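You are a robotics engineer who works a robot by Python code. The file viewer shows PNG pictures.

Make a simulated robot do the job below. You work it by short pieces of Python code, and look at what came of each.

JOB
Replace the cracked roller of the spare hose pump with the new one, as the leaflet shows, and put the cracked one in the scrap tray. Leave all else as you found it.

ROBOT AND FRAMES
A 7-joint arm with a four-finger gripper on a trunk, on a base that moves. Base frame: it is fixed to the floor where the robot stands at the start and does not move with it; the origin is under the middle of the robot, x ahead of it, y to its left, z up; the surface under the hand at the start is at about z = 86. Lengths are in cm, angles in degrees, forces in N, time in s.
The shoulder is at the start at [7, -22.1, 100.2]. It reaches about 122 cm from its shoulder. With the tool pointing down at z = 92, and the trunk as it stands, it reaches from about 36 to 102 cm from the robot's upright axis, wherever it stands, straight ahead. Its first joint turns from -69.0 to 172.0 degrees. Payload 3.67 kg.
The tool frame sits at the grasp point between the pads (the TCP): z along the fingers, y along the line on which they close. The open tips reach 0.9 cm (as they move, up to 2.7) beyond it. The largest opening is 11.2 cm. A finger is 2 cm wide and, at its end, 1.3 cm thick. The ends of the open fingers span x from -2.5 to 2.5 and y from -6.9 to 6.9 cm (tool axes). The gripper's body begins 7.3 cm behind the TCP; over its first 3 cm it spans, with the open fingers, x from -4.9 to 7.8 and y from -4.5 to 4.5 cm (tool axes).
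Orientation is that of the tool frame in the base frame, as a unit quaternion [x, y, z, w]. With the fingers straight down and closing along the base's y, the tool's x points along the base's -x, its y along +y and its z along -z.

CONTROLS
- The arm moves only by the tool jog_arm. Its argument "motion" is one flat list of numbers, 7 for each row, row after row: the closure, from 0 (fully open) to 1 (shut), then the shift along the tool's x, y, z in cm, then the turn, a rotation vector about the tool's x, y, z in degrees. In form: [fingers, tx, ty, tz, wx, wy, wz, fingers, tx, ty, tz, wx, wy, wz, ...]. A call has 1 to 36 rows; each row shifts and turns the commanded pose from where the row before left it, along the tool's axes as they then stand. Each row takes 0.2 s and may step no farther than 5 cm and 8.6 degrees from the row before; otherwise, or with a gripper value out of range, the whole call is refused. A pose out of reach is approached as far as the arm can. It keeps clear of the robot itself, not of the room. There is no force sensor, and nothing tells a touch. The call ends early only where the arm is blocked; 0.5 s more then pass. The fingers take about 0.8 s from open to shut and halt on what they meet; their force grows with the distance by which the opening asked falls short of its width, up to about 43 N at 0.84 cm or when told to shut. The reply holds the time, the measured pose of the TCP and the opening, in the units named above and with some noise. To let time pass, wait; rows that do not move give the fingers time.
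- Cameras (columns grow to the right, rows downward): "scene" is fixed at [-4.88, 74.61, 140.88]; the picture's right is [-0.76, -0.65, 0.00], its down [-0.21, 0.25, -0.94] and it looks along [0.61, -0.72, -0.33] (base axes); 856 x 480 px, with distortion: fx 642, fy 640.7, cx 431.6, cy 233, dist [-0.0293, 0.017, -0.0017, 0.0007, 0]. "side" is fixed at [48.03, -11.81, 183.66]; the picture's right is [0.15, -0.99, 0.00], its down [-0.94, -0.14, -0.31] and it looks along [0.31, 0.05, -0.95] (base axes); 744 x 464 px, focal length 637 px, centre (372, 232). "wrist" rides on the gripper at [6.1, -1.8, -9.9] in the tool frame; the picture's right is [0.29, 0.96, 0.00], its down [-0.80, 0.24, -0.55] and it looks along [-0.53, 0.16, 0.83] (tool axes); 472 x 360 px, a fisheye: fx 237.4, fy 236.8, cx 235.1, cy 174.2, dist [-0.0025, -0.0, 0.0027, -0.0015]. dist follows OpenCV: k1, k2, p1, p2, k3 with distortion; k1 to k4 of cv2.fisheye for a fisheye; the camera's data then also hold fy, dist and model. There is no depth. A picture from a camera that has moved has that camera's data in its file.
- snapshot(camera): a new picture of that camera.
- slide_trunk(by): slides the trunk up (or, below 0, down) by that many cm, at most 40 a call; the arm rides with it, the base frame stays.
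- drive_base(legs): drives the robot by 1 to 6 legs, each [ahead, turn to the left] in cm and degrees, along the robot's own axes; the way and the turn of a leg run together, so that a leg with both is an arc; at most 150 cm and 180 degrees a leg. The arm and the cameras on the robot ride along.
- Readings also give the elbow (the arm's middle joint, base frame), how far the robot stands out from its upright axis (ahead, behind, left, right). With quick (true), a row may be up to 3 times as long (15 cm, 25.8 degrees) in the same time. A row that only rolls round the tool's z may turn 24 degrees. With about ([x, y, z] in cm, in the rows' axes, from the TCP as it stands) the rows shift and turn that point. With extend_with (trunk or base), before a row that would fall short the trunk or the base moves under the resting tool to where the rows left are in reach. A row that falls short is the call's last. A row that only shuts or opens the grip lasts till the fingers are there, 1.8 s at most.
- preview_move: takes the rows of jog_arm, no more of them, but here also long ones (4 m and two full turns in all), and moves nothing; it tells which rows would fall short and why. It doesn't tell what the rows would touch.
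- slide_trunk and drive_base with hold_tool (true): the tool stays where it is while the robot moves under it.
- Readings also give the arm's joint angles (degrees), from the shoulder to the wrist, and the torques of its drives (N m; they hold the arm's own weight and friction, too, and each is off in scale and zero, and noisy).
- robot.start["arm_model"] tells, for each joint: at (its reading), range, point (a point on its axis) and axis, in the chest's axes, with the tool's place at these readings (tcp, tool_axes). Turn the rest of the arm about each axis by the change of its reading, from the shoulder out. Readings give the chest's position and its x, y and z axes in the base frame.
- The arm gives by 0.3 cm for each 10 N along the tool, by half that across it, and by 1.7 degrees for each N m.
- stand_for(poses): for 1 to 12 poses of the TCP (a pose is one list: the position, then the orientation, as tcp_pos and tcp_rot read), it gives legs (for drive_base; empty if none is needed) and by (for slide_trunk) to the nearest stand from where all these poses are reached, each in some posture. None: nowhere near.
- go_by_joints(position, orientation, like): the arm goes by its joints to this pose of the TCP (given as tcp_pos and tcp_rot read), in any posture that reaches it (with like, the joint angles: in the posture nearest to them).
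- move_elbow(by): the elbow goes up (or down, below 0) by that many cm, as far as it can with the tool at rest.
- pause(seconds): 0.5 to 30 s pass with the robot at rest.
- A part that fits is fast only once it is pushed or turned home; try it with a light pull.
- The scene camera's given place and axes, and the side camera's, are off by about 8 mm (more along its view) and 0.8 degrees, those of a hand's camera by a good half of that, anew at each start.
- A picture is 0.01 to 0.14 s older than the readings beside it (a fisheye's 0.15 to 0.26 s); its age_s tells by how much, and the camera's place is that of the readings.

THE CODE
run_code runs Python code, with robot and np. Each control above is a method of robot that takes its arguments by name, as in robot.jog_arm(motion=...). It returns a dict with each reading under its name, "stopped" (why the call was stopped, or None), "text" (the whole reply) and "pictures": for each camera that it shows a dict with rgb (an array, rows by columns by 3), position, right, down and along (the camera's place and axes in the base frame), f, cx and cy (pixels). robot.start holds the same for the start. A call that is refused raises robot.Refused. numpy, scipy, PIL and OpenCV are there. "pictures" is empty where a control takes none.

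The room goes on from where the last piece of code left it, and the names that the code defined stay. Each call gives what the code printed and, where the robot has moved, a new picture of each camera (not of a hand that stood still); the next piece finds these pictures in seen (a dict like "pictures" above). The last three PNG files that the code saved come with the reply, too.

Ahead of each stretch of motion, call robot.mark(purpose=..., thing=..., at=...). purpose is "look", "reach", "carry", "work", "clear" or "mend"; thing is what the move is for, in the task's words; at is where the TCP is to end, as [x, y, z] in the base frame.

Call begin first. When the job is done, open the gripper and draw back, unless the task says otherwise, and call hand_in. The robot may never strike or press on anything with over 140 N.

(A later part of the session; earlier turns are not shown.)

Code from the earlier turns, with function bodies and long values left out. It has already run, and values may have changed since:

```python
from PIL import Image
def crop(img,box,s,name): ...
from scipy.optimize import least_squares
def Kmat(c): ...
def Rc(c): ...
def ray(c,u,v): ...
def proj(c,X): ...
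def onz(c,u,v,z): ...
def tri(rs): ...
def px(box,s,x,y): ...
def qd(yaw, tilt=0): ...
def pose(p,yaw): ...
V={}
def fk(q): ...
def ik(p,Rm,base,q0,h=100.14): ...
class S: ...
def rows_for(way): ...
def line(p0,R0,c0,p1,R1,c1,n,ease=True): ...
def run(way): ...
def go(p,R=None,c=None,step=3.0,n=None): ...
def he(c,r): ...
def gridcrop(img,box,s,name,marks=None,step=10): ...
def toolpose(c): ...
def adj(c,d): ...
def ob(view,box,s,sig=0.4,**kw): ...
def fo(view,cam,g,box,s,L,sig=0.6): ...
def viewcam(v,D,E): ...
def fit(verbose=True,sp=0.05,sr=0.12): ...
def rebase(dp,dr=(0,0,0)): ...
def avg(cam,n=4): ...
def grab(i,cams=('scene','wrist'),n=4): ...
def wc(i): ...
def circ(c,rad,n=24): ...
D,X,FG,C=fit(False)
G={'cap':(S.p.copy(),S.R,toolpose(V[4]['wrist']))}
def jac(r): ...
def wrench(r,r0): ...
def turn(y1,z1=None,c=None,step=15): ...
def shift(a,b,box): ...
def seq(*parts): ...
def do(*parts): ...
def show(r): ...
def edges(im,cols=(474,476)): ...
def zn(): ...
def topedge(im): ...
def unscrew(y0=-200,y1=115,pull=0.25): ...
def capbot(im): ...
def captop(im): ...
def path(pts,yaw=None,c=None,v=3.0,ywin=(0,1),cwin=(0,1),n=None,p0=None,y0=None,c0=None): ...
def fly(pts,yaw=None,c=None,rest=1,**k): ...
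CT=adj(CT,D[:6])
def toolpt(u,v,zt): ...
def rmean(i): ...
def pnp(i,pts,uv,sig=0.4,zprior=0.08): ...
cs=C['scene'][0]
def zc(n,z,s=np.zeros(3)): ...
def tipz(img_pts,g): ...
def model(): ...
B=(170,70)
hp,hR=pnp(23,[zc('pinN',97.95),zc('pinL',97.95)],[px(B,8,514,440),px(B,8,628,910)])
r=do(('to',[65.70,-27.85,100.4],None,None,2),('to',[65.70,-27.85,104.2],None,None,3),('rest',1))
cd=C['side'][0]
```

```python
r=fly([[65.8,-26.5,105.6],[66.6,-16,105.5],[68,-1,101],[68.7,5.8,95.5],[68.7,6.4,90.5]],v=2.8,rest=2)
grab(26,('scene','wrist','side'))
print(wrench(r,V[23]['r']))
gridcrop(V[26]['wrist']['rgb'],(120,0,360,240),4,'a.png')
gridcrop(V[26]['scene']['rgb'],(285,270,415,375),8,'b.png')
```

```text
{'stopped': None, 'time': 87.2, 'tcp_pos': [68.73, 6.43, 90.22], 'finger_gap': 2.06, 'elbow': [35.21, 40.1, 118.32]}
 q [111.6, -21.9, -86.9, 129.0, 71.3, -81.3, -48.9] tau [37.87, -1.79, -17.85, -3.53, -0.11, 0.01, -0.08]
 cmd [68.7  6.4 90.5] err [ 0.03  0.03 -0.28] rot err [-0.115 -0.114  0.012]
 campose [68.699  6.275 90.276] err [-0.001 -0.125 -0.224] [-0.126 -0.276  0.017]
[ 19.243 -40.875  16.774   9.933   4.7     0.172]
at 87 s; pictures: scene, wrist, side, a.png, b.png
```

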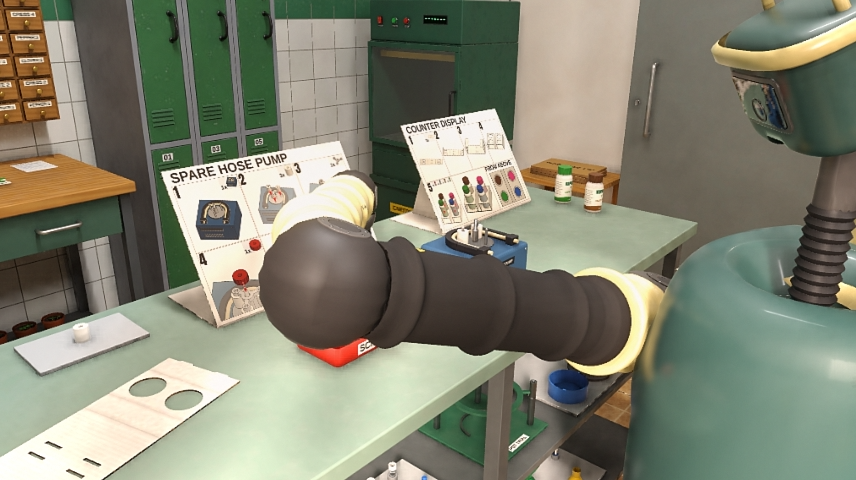

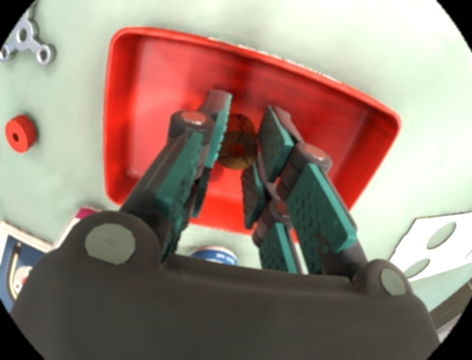

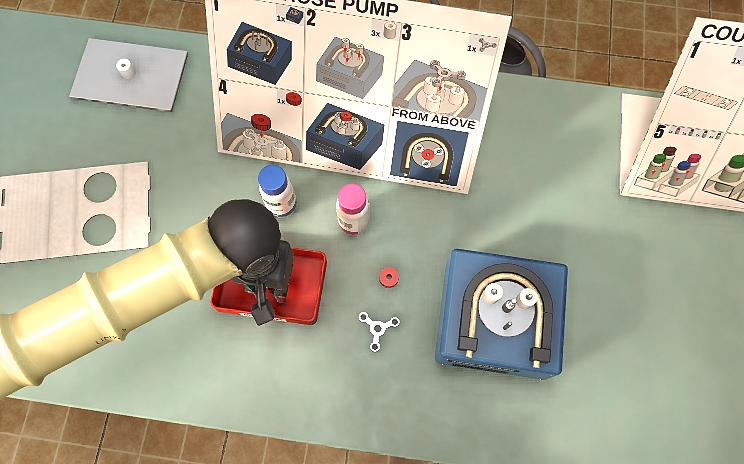

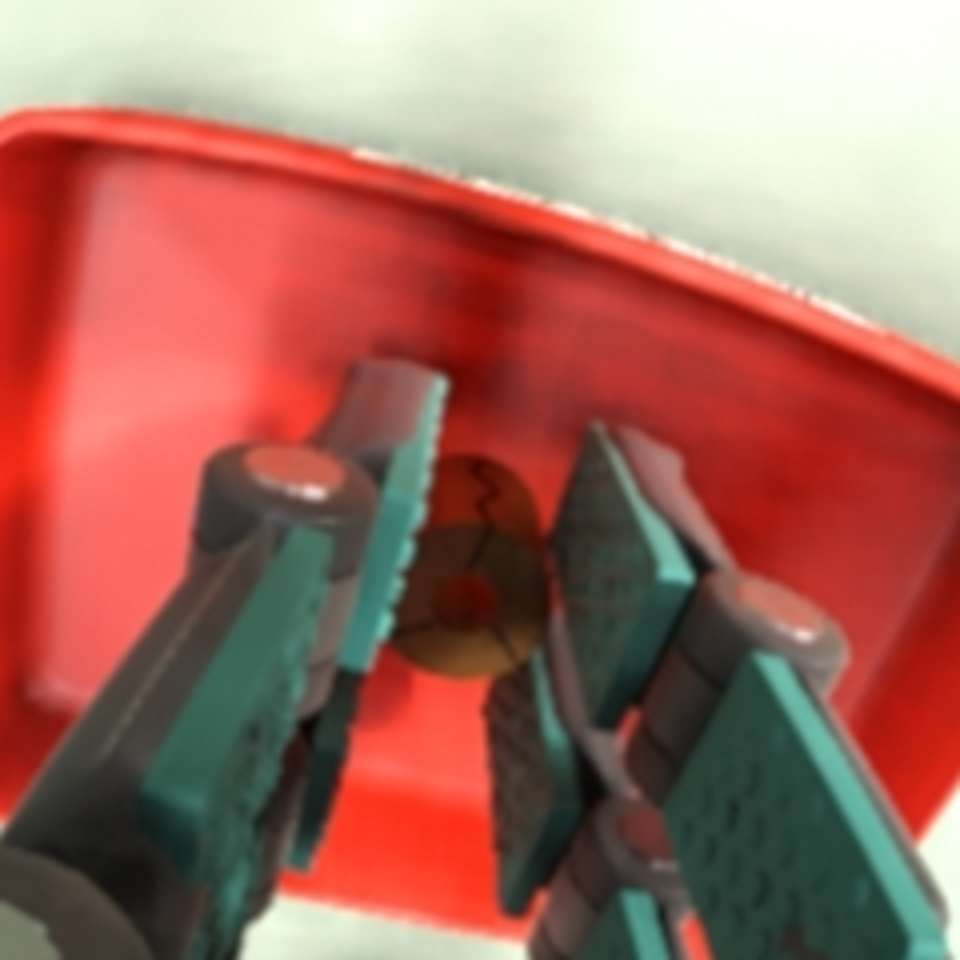

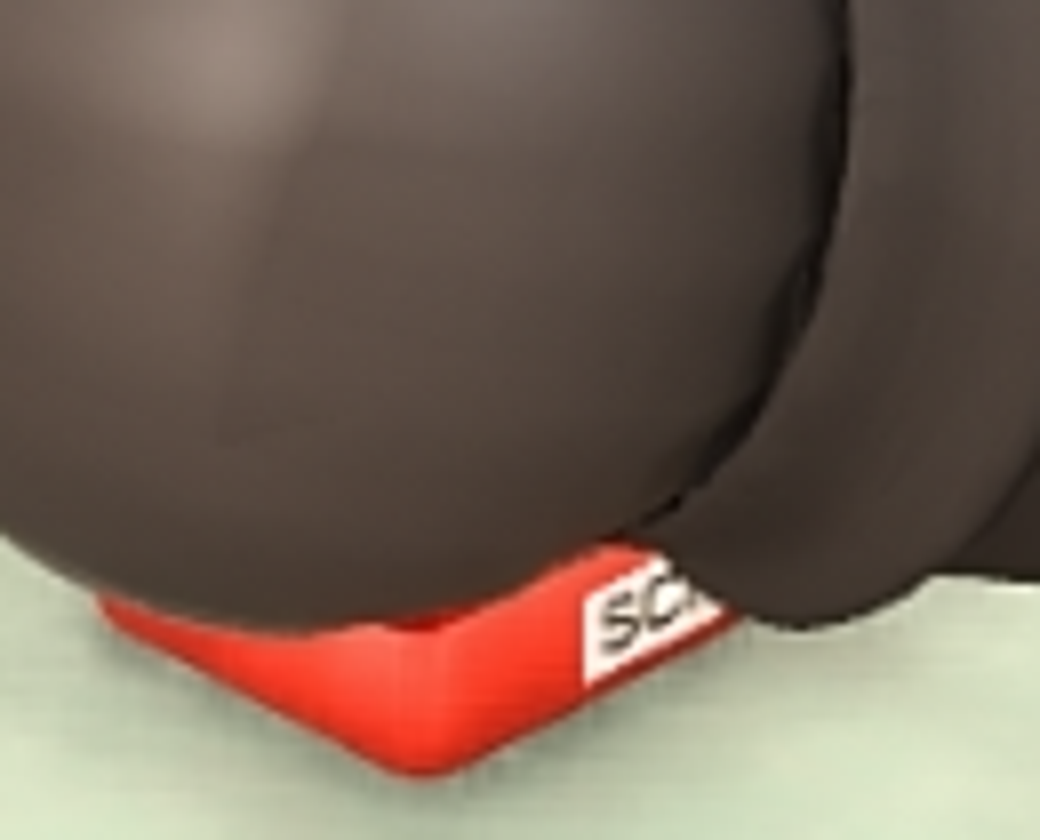

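```python
rebase([0.01,-0.03,-0.22])
robot.mark(purpose='clear',thing='cracked roller',at=[68.7,6.4,95])
r=do(('grip',0.62))
robot.mark(purpose='reach',thing='new roller',at=[101.8,38.55,94])
r=fly([[68.7,6.4,94.5],[69.5,11,100.5],[75,25,102],[88,35,101],[99.5,38.3,97.5],[101.8,38.55,94]],v=3.2,rest=2)
grab(27,('scene','wrist','side'))
hp,hR=rmean(27)
nr=np.array([101.9,38.55,88.9])
gridcrop(V[27]['wrist']['rgb'],(170,60,310,200),8,'a.png',proj(CT,hR.inv().apply(np.vstack([circ(nr,1.2),circ(nr-[0,0,2.6],1.2)])-hp)))
gridcrop(V[27]['scene']['rgb'],(40,270,130,360),10,'b.png')
```

```text
{'stopped': None, 'time': 87.8, 'tcp_pos': [68.76, 6.42, 90.21], 'finger_gap': 4.28, 'elbow': [35.21, 40.1, 118.32]}
 q [111.6, -21.9, -86.9, 129.0, 71.3, -81.3, -48.9] tau [36.8, -1.01, -16.96, -3.26, -0.08, -0.01, -0.06]
 cmd [68.71  6.37 90.28] err [ 0.05  0.05 -0.07] rot err [-0.001 -0.115  0.012]
{'stopped': None, 'time': 93.0, 'tcp_pos': [101.78, 38.39, 94.31], 'finger_gap': 4.28, 'elbow': [54.01, 32.78, 110.98]}
 q [102.3, 0.3, -87.7, 52.9, 78.7, -95.3, 2.8] tau [54.85, -5.18, -16.06, -1.74, -0.07, 0.0, -0.05]
 cmd [101.8   38.55  94.  ] err [-0.02 -0.16  0.31] rot err [-0.001 -0.115  0.012]
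 campose [101.94   38.219  94.338] err [ 0.14  -0.331  0.338] [-0.053 -0.271 -0.069]
at 93 s; pictures: scene, wrist, side, a.png, b.png
```

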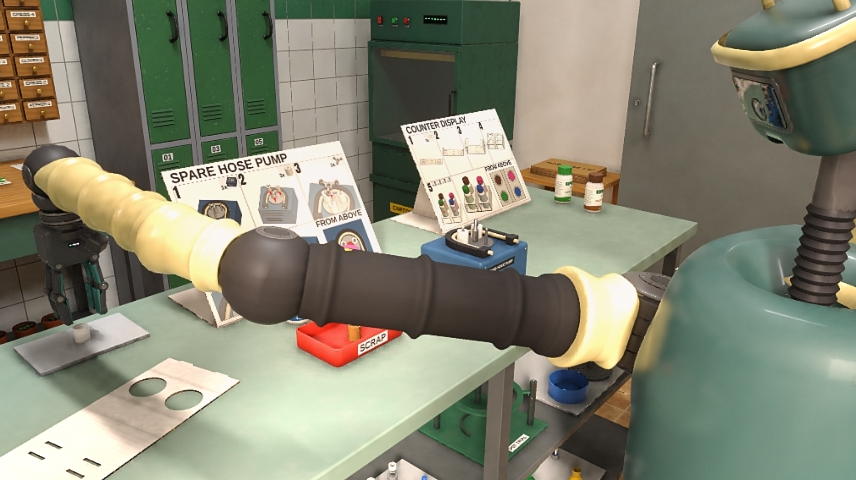

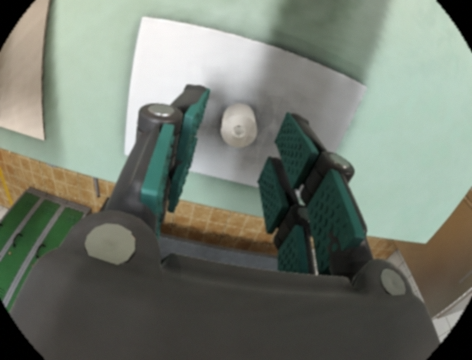

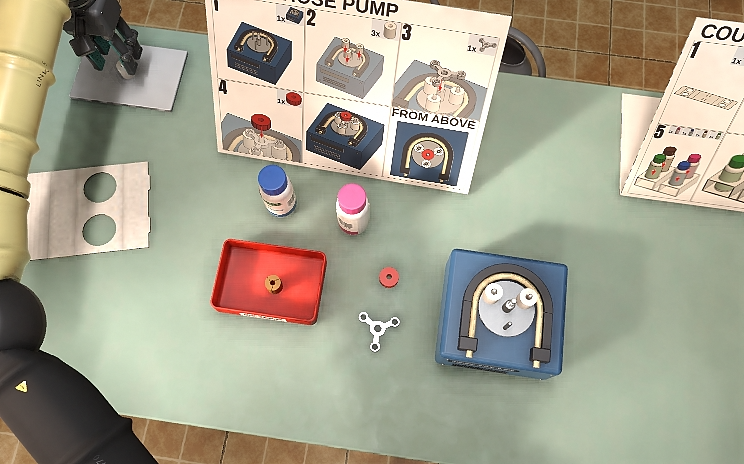

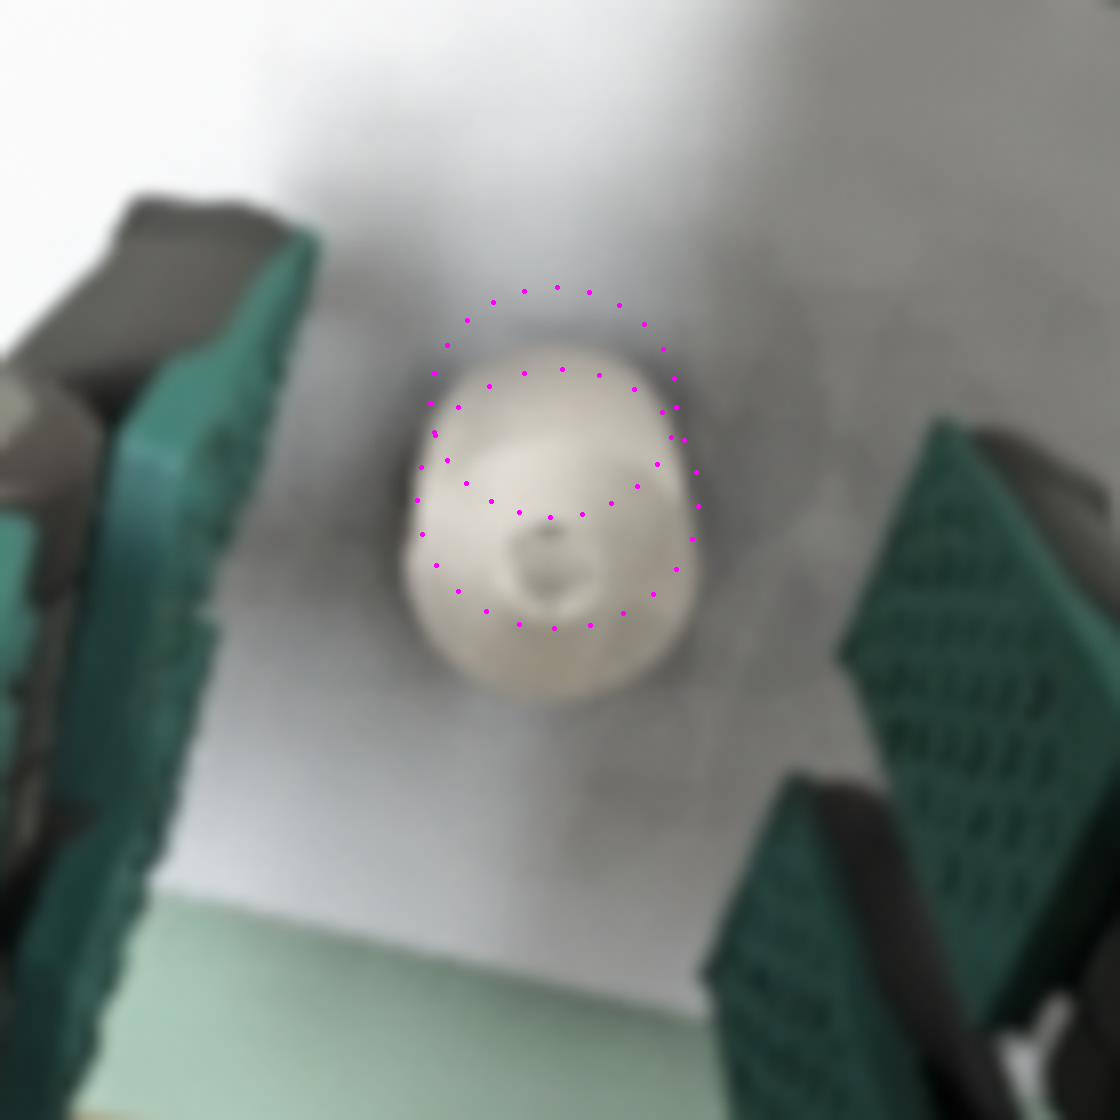

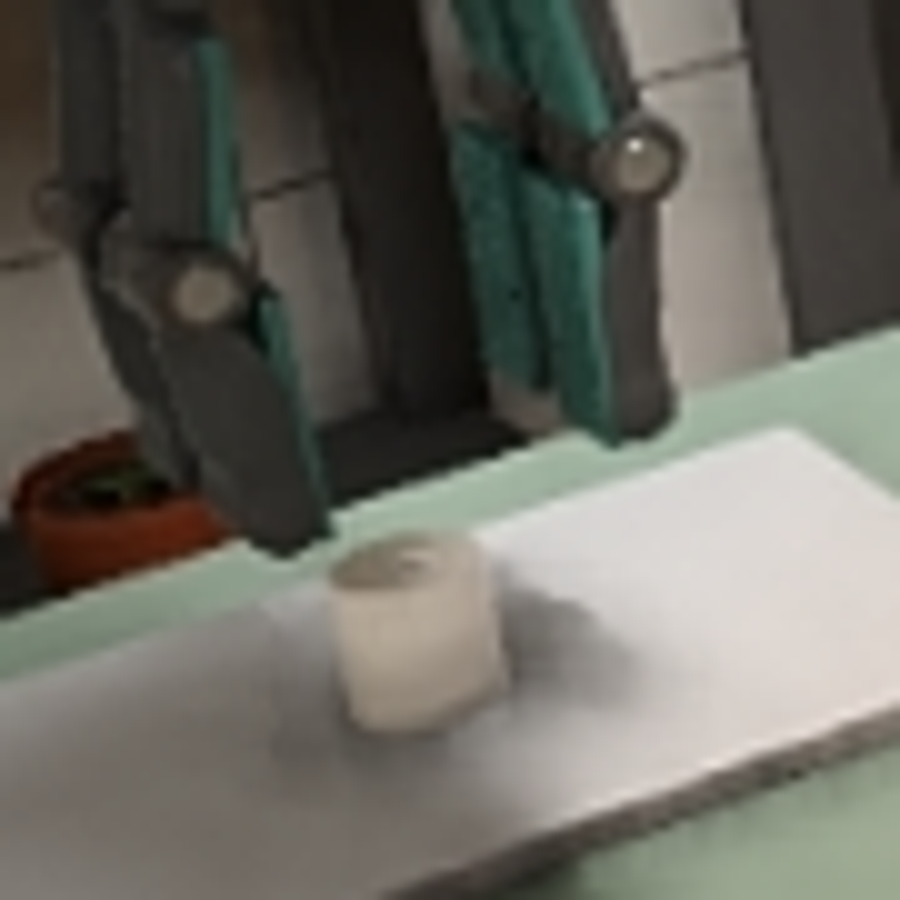

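```python
hp,hR=rmean(27)
B=(170,60);B2=(40,270)
# local correction of the scene camera from the two visible pad corners
fp=np.array([[2.45,2.17,2.64],[2.45,-2.17,2.64]])
obs=np.array([px(B2,10,333,535),px(B2,10,615,445)]);pr=proj(cs,hp+hR.apply(fp));off=(obs-pr).mean(0);print('scene off',obs-pr)
o,d=ray(CT,*px(B,8,553,570));wray=(hp+hR.apply(o),hR.apply(d))
T,e=tri([wray,ray(cs,*(np.array(px(B2,10,406,562))-off))]);print(T,e,hR.inv().apply(T-hp))
def sil(T,rad=1.2,h=2.62):
    a=proj(CT,hR.inv().apply(circ(T,rad,180)-hp));b=proj(CT,hR.inv().apply(circ(T-[0,0,h],rad,180)-hp))
    return ((np.array([a[:,0].min(),a[:,0].max(),a[:,1].max(),b[:,1].min()])+0.5-[170,170,60,60])*8)
print(sil(T))
s=least_squares(lambda x:sil(x)-[403,702,705,346],T);print(s.x,s.fun)
gridcrop(V[27]['wrist']['rgb'],(170,60,310,200),8,'a.png',proj(CT,hR.inv().apply(np.vstack([circ(T,1.2),circ(T-[0,0,2.6],1.2)])-hp)))
gridcrop(V[27]['scene']['rgb'],(40,270,130,360),10,'b.png',proj(cs,np.vstack([circ(T,1.2),circ(T-[0,0,2.6],1.2)]))+off)
```

```text
scene off [[0.55  3.253]
 [1.836 2.69 ]]
[102.309  38.626  89.41 ] [0.01, 0.01] [-0.428  0.329  4.915]
[410.531 697.402 697.294 343.268]
[102.204  38.576  89.805] [ 2.333 -2.341  1.936 -2.154]
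at 93 s; pictures: a.png, b.png
```

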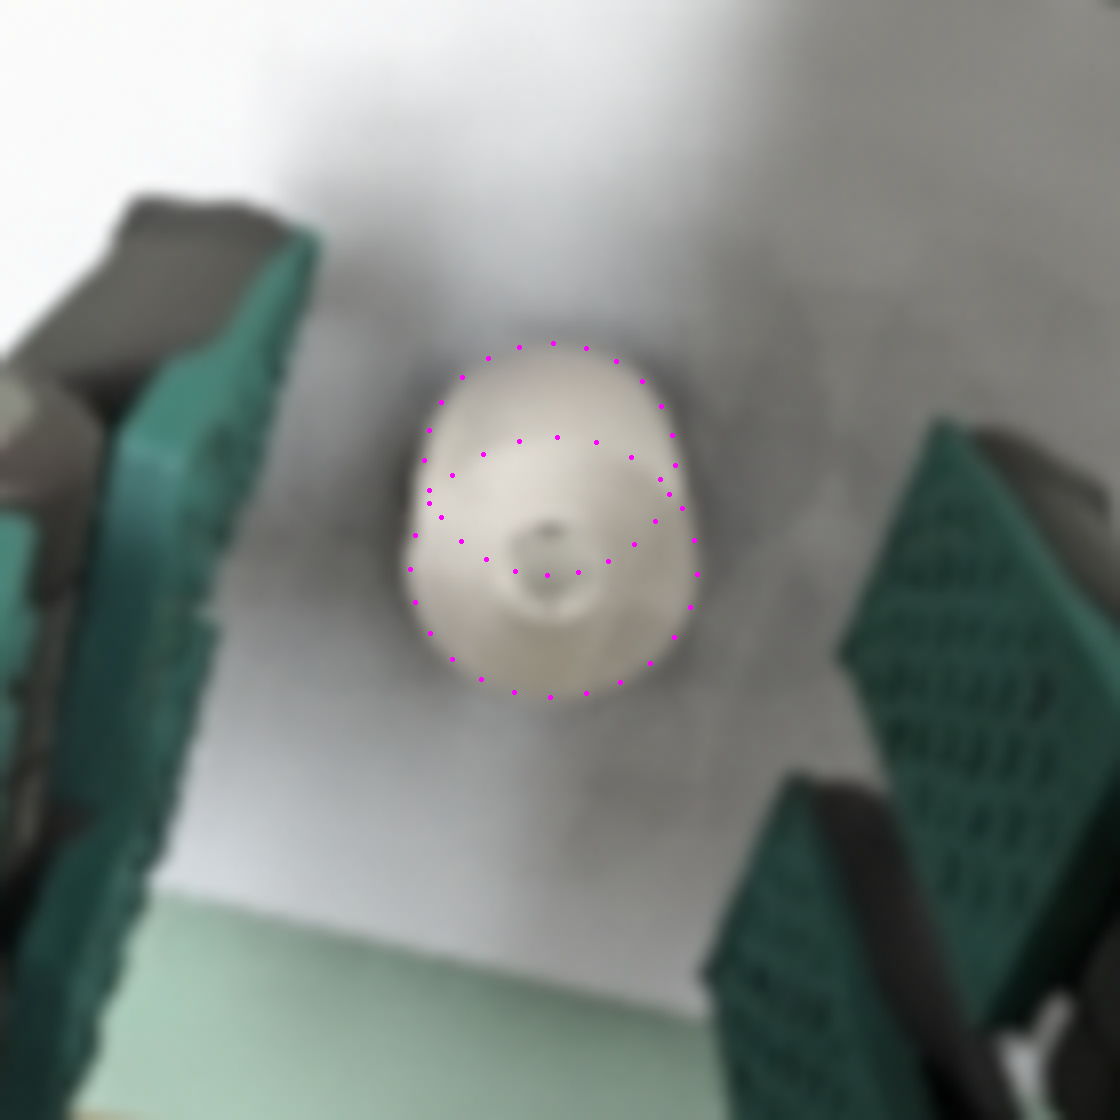

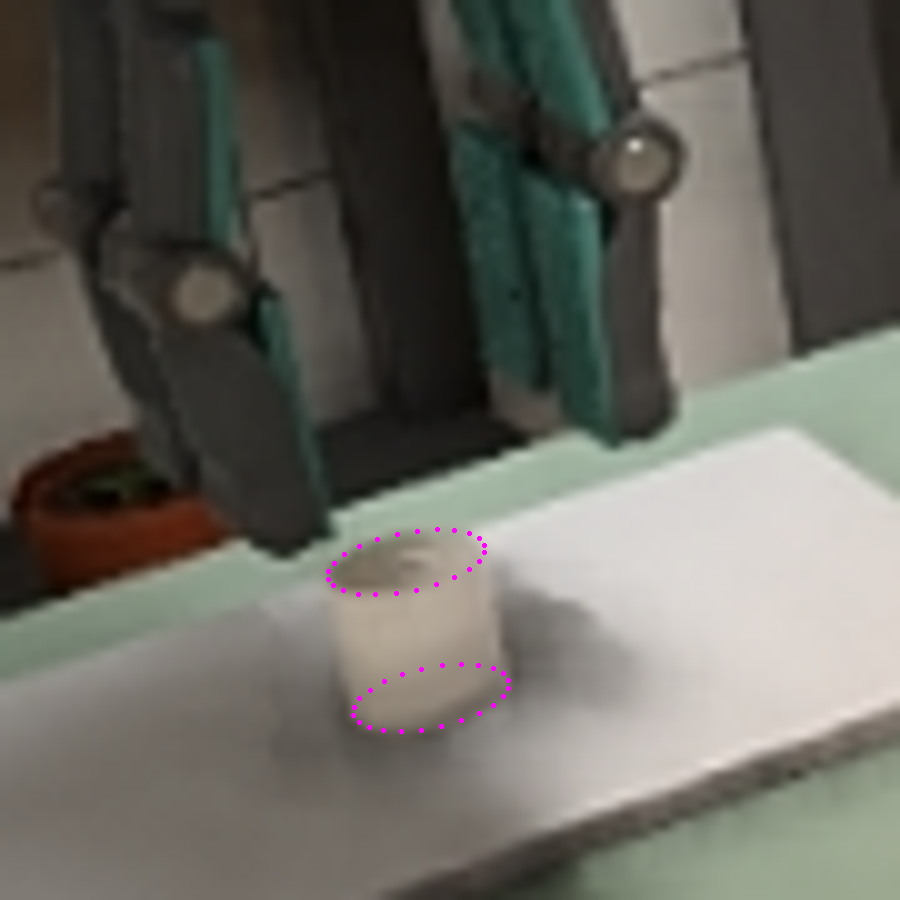

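```python
S.p=hp.copy()
robot.mark(purpose='reach',thing='new roller',at=[102.29,38.62,90.8])
r=do(('to',[102.29,38.62,90.8],None,0.68,3),('rest',2),('grip',0.85),('rest',1))
grab(28)
print(wrench(r,V[27]['r']))
ims=[Image.fromarray(V[v]['wrist']['rgb']).crop((200,100,275,185)).resize((675,765),Image.BICUBIC) for v in (25,28)]
o=Image.new('RGB',(1350,765));[o.paste(i,(675*k,0)) for k,i in enumerate(ims)];o.save('a.png')
gridcrop(V[28]['scene']['rgb'],(40,270,130,360),10,'b.png')
```

```text
{'stopped': None, 'time': 94.8, 'tcp_pos': [102.37, 38.73, 90.64], 'finger_gap': 2.09, 'elbow': [54.58, 33.12, 108.83]}
 q [100.4, 0.6, -86.6, 52.5, 79.5, -93.4, 3.2] tau [56.44, -4.97, -15.47, -1.31, 0.13, -0.01, -0.05]
 cmd [102.29  38.62  90.8 ] err [ 0.08  0.11 -0.16] rot err [-0.115  0.001  0.012]
 campose [102.237  38.62   90.725] err [-0.053 -0.    -0.075] [-0.129 -0.082 -0.027]
[-1.676 -1.246  0.896  0.566 -0.301  0.005]
at 95 s; pictures: scene, wrist, side, a.png, b.png
```

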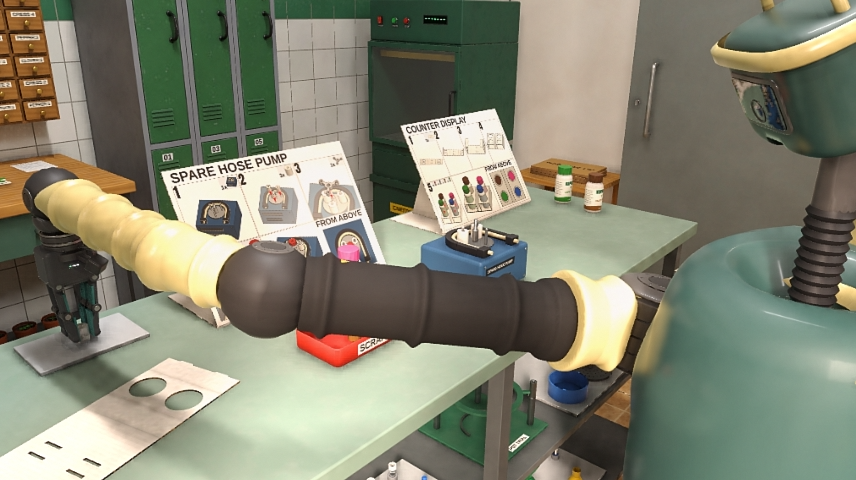

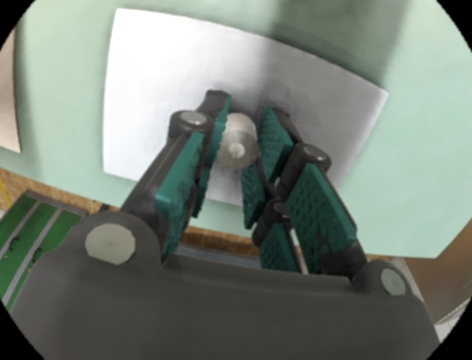

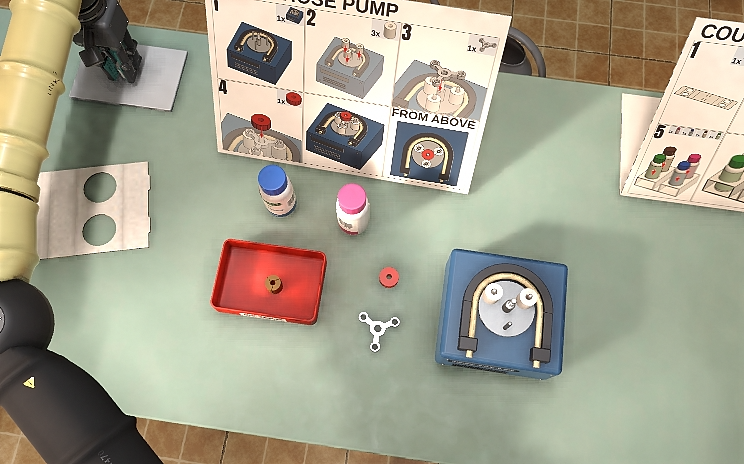

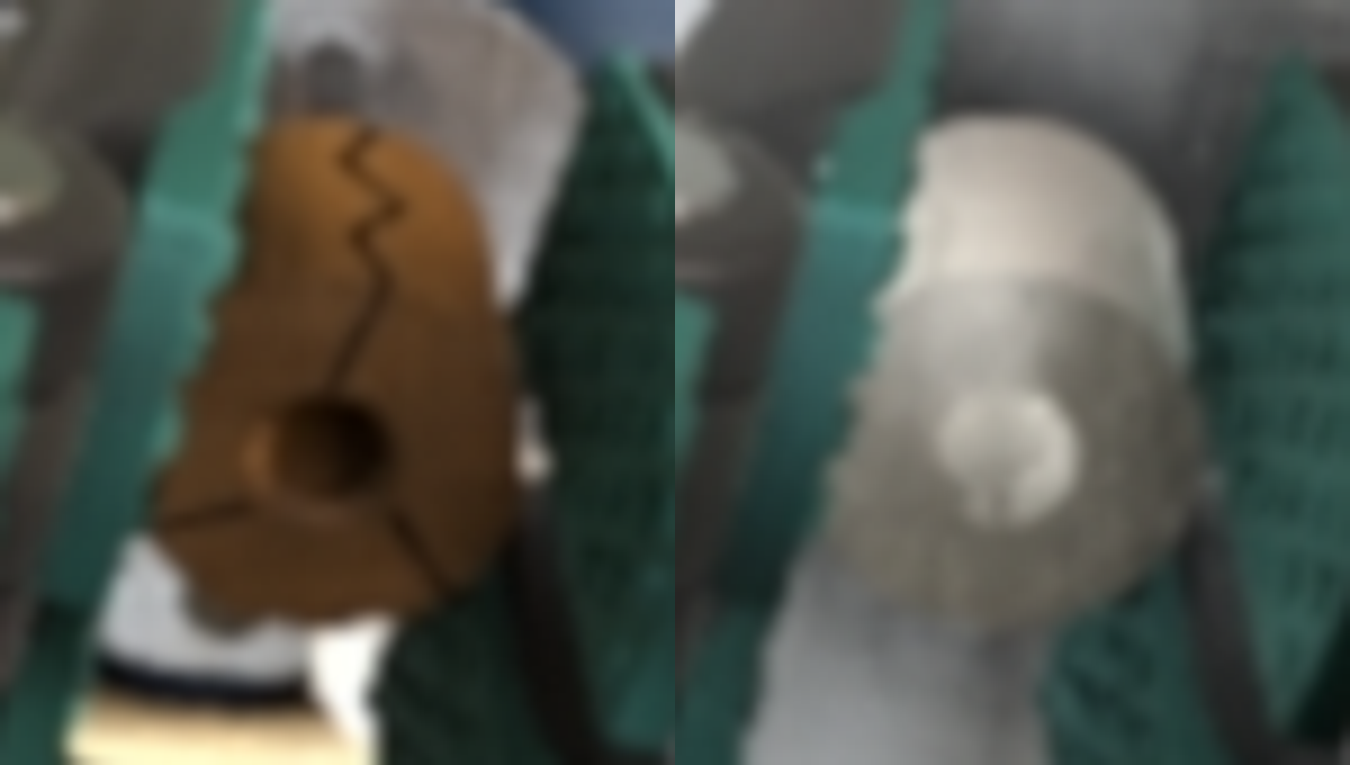

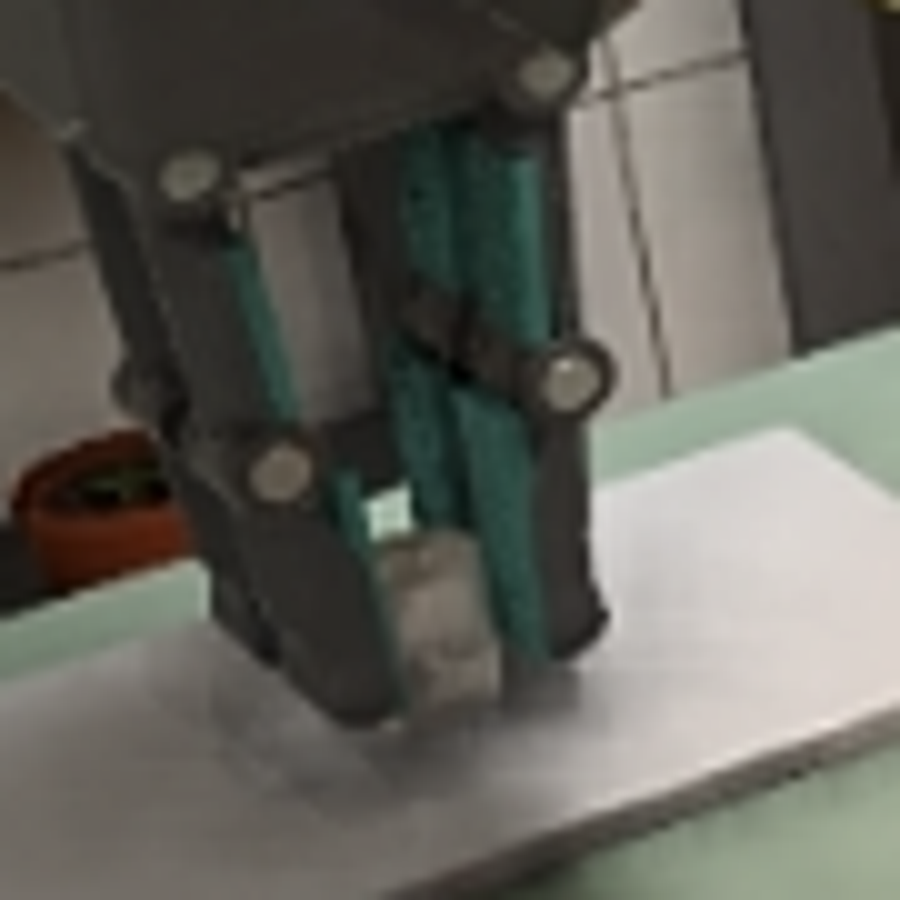

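```python
robot.mark(purpose='carry',thing='new roller',at=[65.7,-27.85,99.4])
r=fly([[102.2,38.6,95],[99,38,100],[87,34,103],[73,21,105.5],[67,-3,106.5],[65.8,-23,106.3],[65.7,-27.5,105.2],[65.7,-27.8,104.1]],v=3.6,rest=2)
grab(29,('scene','wrist','side'))
ims=[Image.fromarray(V[v]['wrist']['rgb']).crop((200,100,275,185)).resize((675,765),Image.BICUBIC) for v in (25,29)]
o=Image.new('RGB',(1350,765));[o.paste(i,(675*k,0)) for k,i in enumerate(ims)];o.save('a.png')
gridcrop(V[29]['wrist']['rgb'],(120,0,360,200),5,'b.png')
gridcrop(V[29]['scene']['rgb'],(440,195,510,260),14,'c.png')
```

```text
{'stopped': None, 'time': 101.2, 'tcp_pos': [65.77, -27.54, 103.88], 'finger_gap': 2.09, 'elbow': [58.85, 20.09, 125.62]}
 q [118.9, 13.1, -114.4, 122.6, 57.6, -88.0, -85.1] tau [24.83, -17.47, -16.16, -5.4, -0.02, -0.08, 0.0]
 cmd [ 65.7 -27.8 104.1] err [ 0.07  0.26 -0.22] rot err [-0.115 -0.114  0.012]
 campose [ 65.712 -27.721 103.79 ] err [ 0.012  0.079 -0.31 ] [-0.096 -0.121  0.009]
at 101 s; pictures: scene, wrist, side, a.png, b.png, c.png
```

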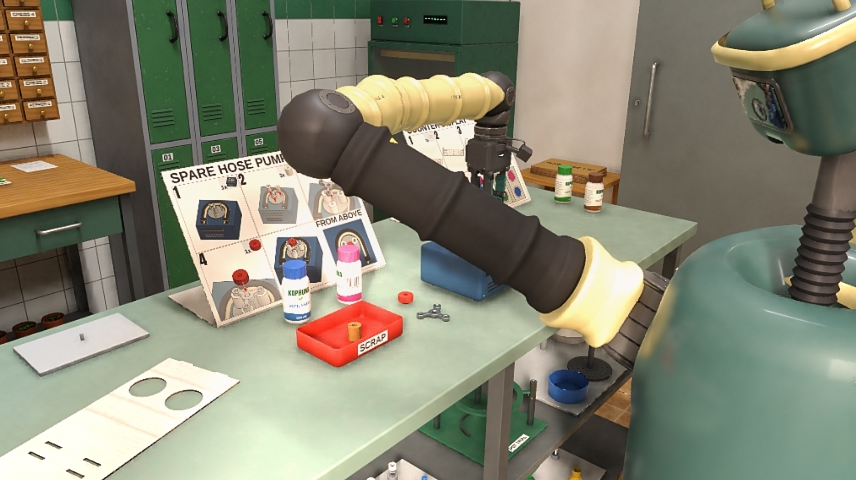

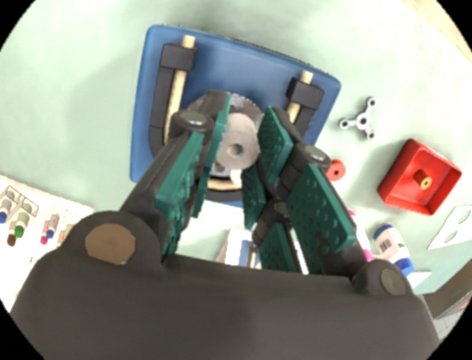

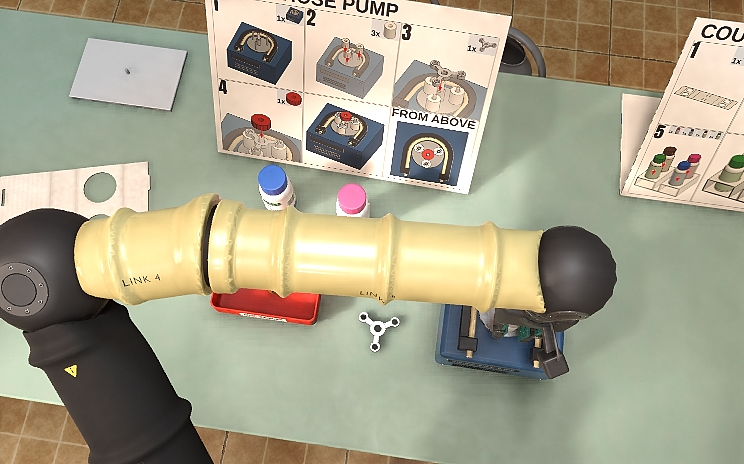

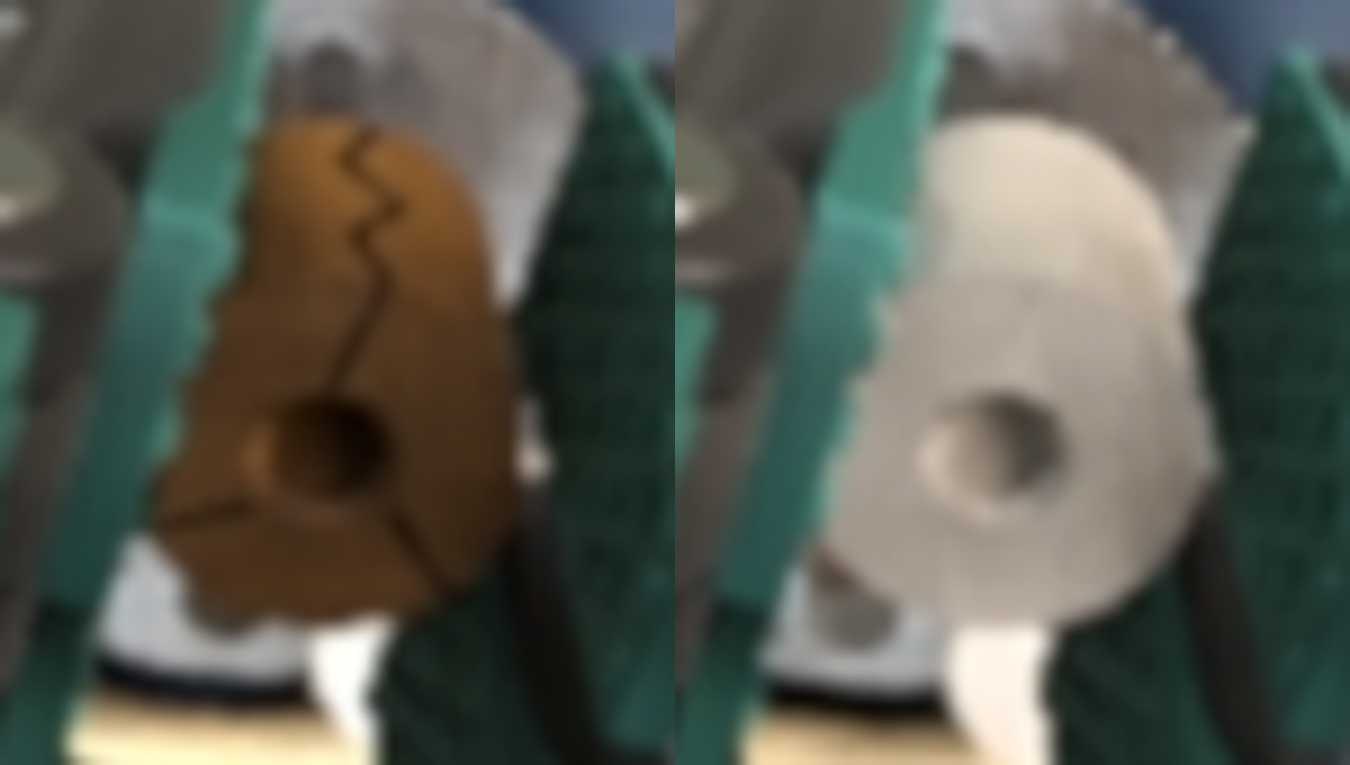

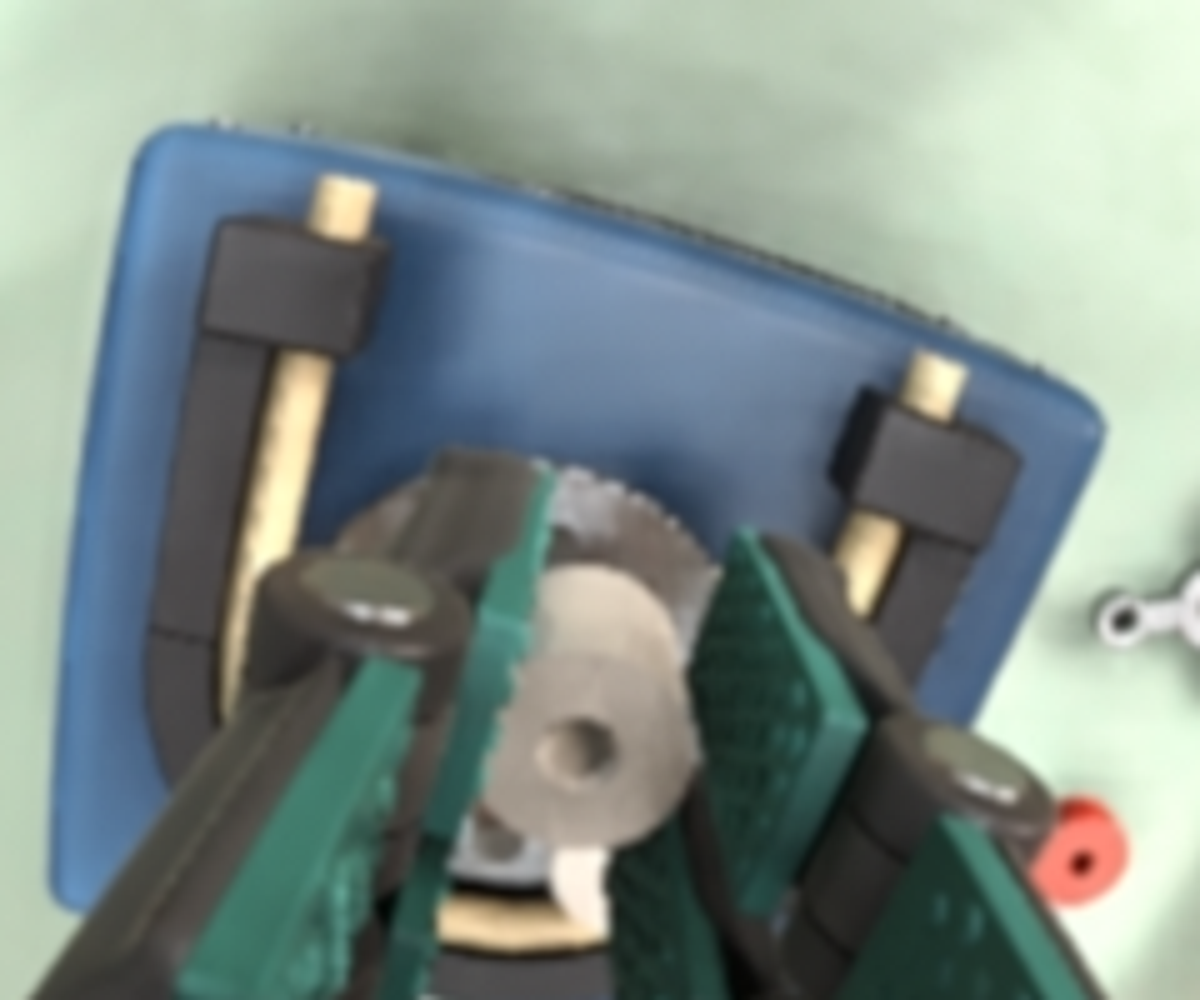

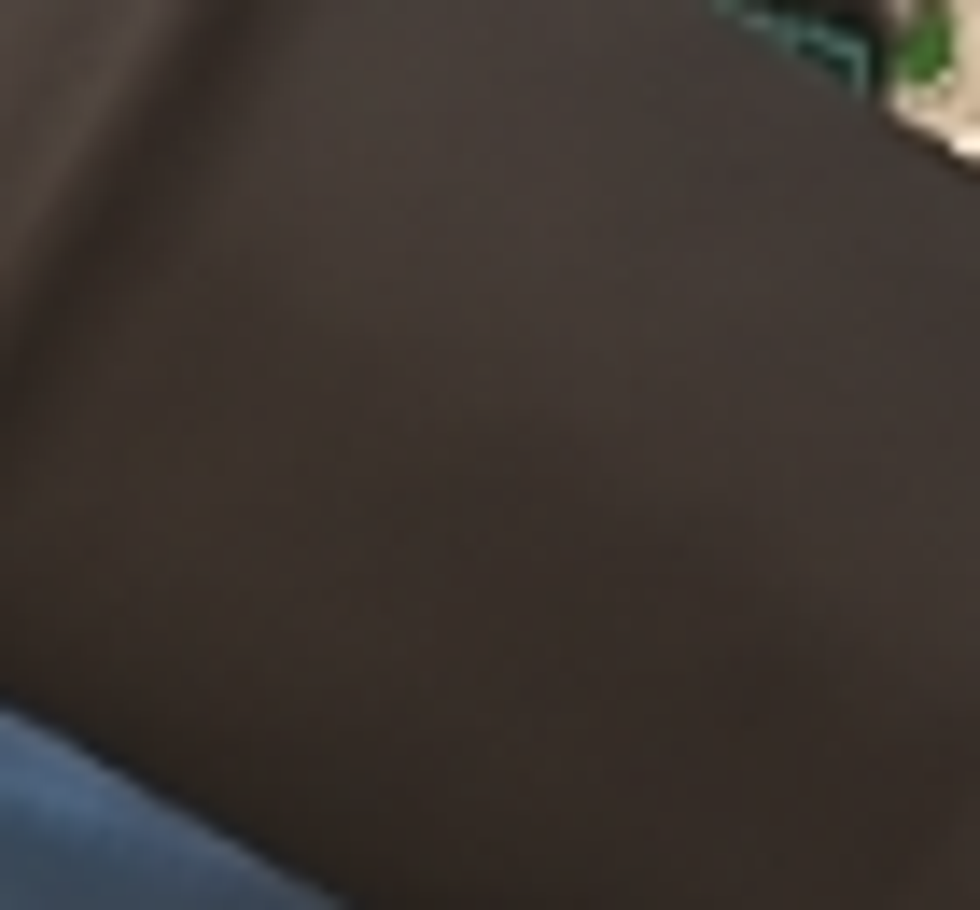

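```python
B=(120,0)
nm=['bRo','bRi','bLo','bLi','hL','hR']
u24=[px(B,5,*q) for q in [(130,243),(108,385),(1174,556),(1120,672),(1080,425),(300,180)]]
u25=[px(B,5,*q) for q in [(248,220),(228,325),(1039,458),(1000,546),(962,356),(375,176)]]
u29=[px(B,5,*q) for q in [(220,222),(200,328),(1022,457),(980,548),(940,354),(348,178)]]
pts_=[X[n] for n in nm]
h24=pnp(24,pts_,u24,0.6);h25=pnp(25,pts_,u25,0.6);h29=pnp(29,pts_,u29,0.6)
def track(a,b,uv,guess,w=7):
    from scipy.ndimage import map_coordinates,gaussian_filter
    A=gaussian_filter(a.astype(float).mean(2),0.7);Bm=gaussian_filter(b.astype(float).mean(2),0.7);out=[]
    for (u,v),(gu,gv) in zip(uv,guess):
        yy,xx=np.mgrid[-w:w+1,-w:w+1];ref=map_coordinates(A,[yy+v,xx+u],order=3)
        s=least_squares(lambda p:(p[2]*map_coordinates(Bm,[yy+p[1],xx+p[0]],order=3)+p[3]-ref).ravel(),[gu,gv,1,0],loss='soft_l1',f_scale=5)
        out.append(s.x[:2])
    return np.array(out)
p25=proj(CT,h25[1].inv().apply(np.array(pts_)-h25[0]))
t29=track(V[25]['wrist']['rgb'],V[29]['wrist']['rgb'],p25,p25+np.array(u29)-np.array(u25))
h29=pnp(29,pts_,t29,0.3)
for h in (h24,h25,h29): print(h[0]+h[1].apply([0,0,4.0]))
```

```text
pnp hand [ 65.698 -27.873  99.286] rot [-0.023 -0.215 -0.982] d [-0.116  0.046  0.005 -0.017  0.006 -0.217] res [-0.2 -0.2  0.   1.2  0.3 -0.4 -1.   0.2  0.3  0.1  0.5 -0.9]
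pnp hand [ 65.635 -27.891 104.094] rot [-0.125 -0.244 -0.939] d [-0.104  0.101 -0.028 -0.006 -0.003 -0.213] res [ 0.  -0.2 -0.   0.7  0.2 -0.9 -0.6  0.4  0.   0.3  0.4 -0.4]
pnp hand [ 65.568 -27.527 103.89 ] rot [-0.109 -0.111 -0.937] d [-0.173  0.103  0.055 -0.004  0.007 -0.248] res [-0.2 -0.2 -0.1  0.7 -0.1 -0.7 -0.3  0.3  0.5  0.5  0.1 -0.7]
pnp hand [ 65.568 -27.52  103.878] rot [-0.109 -0.102 -0.911] d [-0.174  0.11   0.043 -0.004  0.016 -0.222] res [ 0.1 -0.1  0.   0.1 -0.1 -0.2 -0.4 -0.1  0.7  0.3 -0.3  0.1]
[ 65.713 -27.875  95.286]
[ 65.652 -27.9   100.094]
[ 65.575 -27.528  99.878]
at 101 s; pictures: none, as the robot has not moved
```

```python
S.p=h29[0].copy()
r=do(('to',[65.70,-27.865,103.25],None,None,2),('rest',2))
grab(30)
g=proj(CT,h29[1].inv().apply(np.array(pts_)-S.p))
t30=track(V[25]['wrist']['rgb'],V[30]['wrist']['rgb'],p25,g)
h30=pnp(30,pts_,t30,0.3);print(h30[0]+h30[1].apply([0,0,4.0]))
gridcrop(V[30]['wrist']['rgb'],(120,0,360,200),5,'b.png',t30)
```

```text
{'stopped': None, 'time': 102.1, 'tcp_pos': [65.91, -27.91, 103.28], 'finger_gap': 2.09, 'elbow': [59.49, 19.85, 125.5]}
 q [118.4, 13.8, -113.9, 122.6, 58.3, -87.8, -85.4] tau [26.07, -16.51, -16.59, -5.78, -0.04, 0.11, -0.17]
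 cmd [ 65.7   -27.865 103.25 ] err [ 0.21  -0.045  0.03 ] rot err [-0.115  0.001  0.012]
 campose [ 65.881 -27.964 103.247] err [ 0.181 -0.099 -0.003] [-0.133 -0.005  0.041]
pnp hand [ 65.668 -27.763 103.292] rot [-0.127  0.013 -0.969] d [-0.227  0.174  0.028 -0.003  0.015 -0.296] res [ 0.2 -0.1  0.1  0.1 -0.4 -0.6 -0.4  0.2  1.   0.4 -0.5 -0. ]
[ 65.667 -27.772  99.292]
at 102 s; pictures: scene, wrist, side, b.png
```

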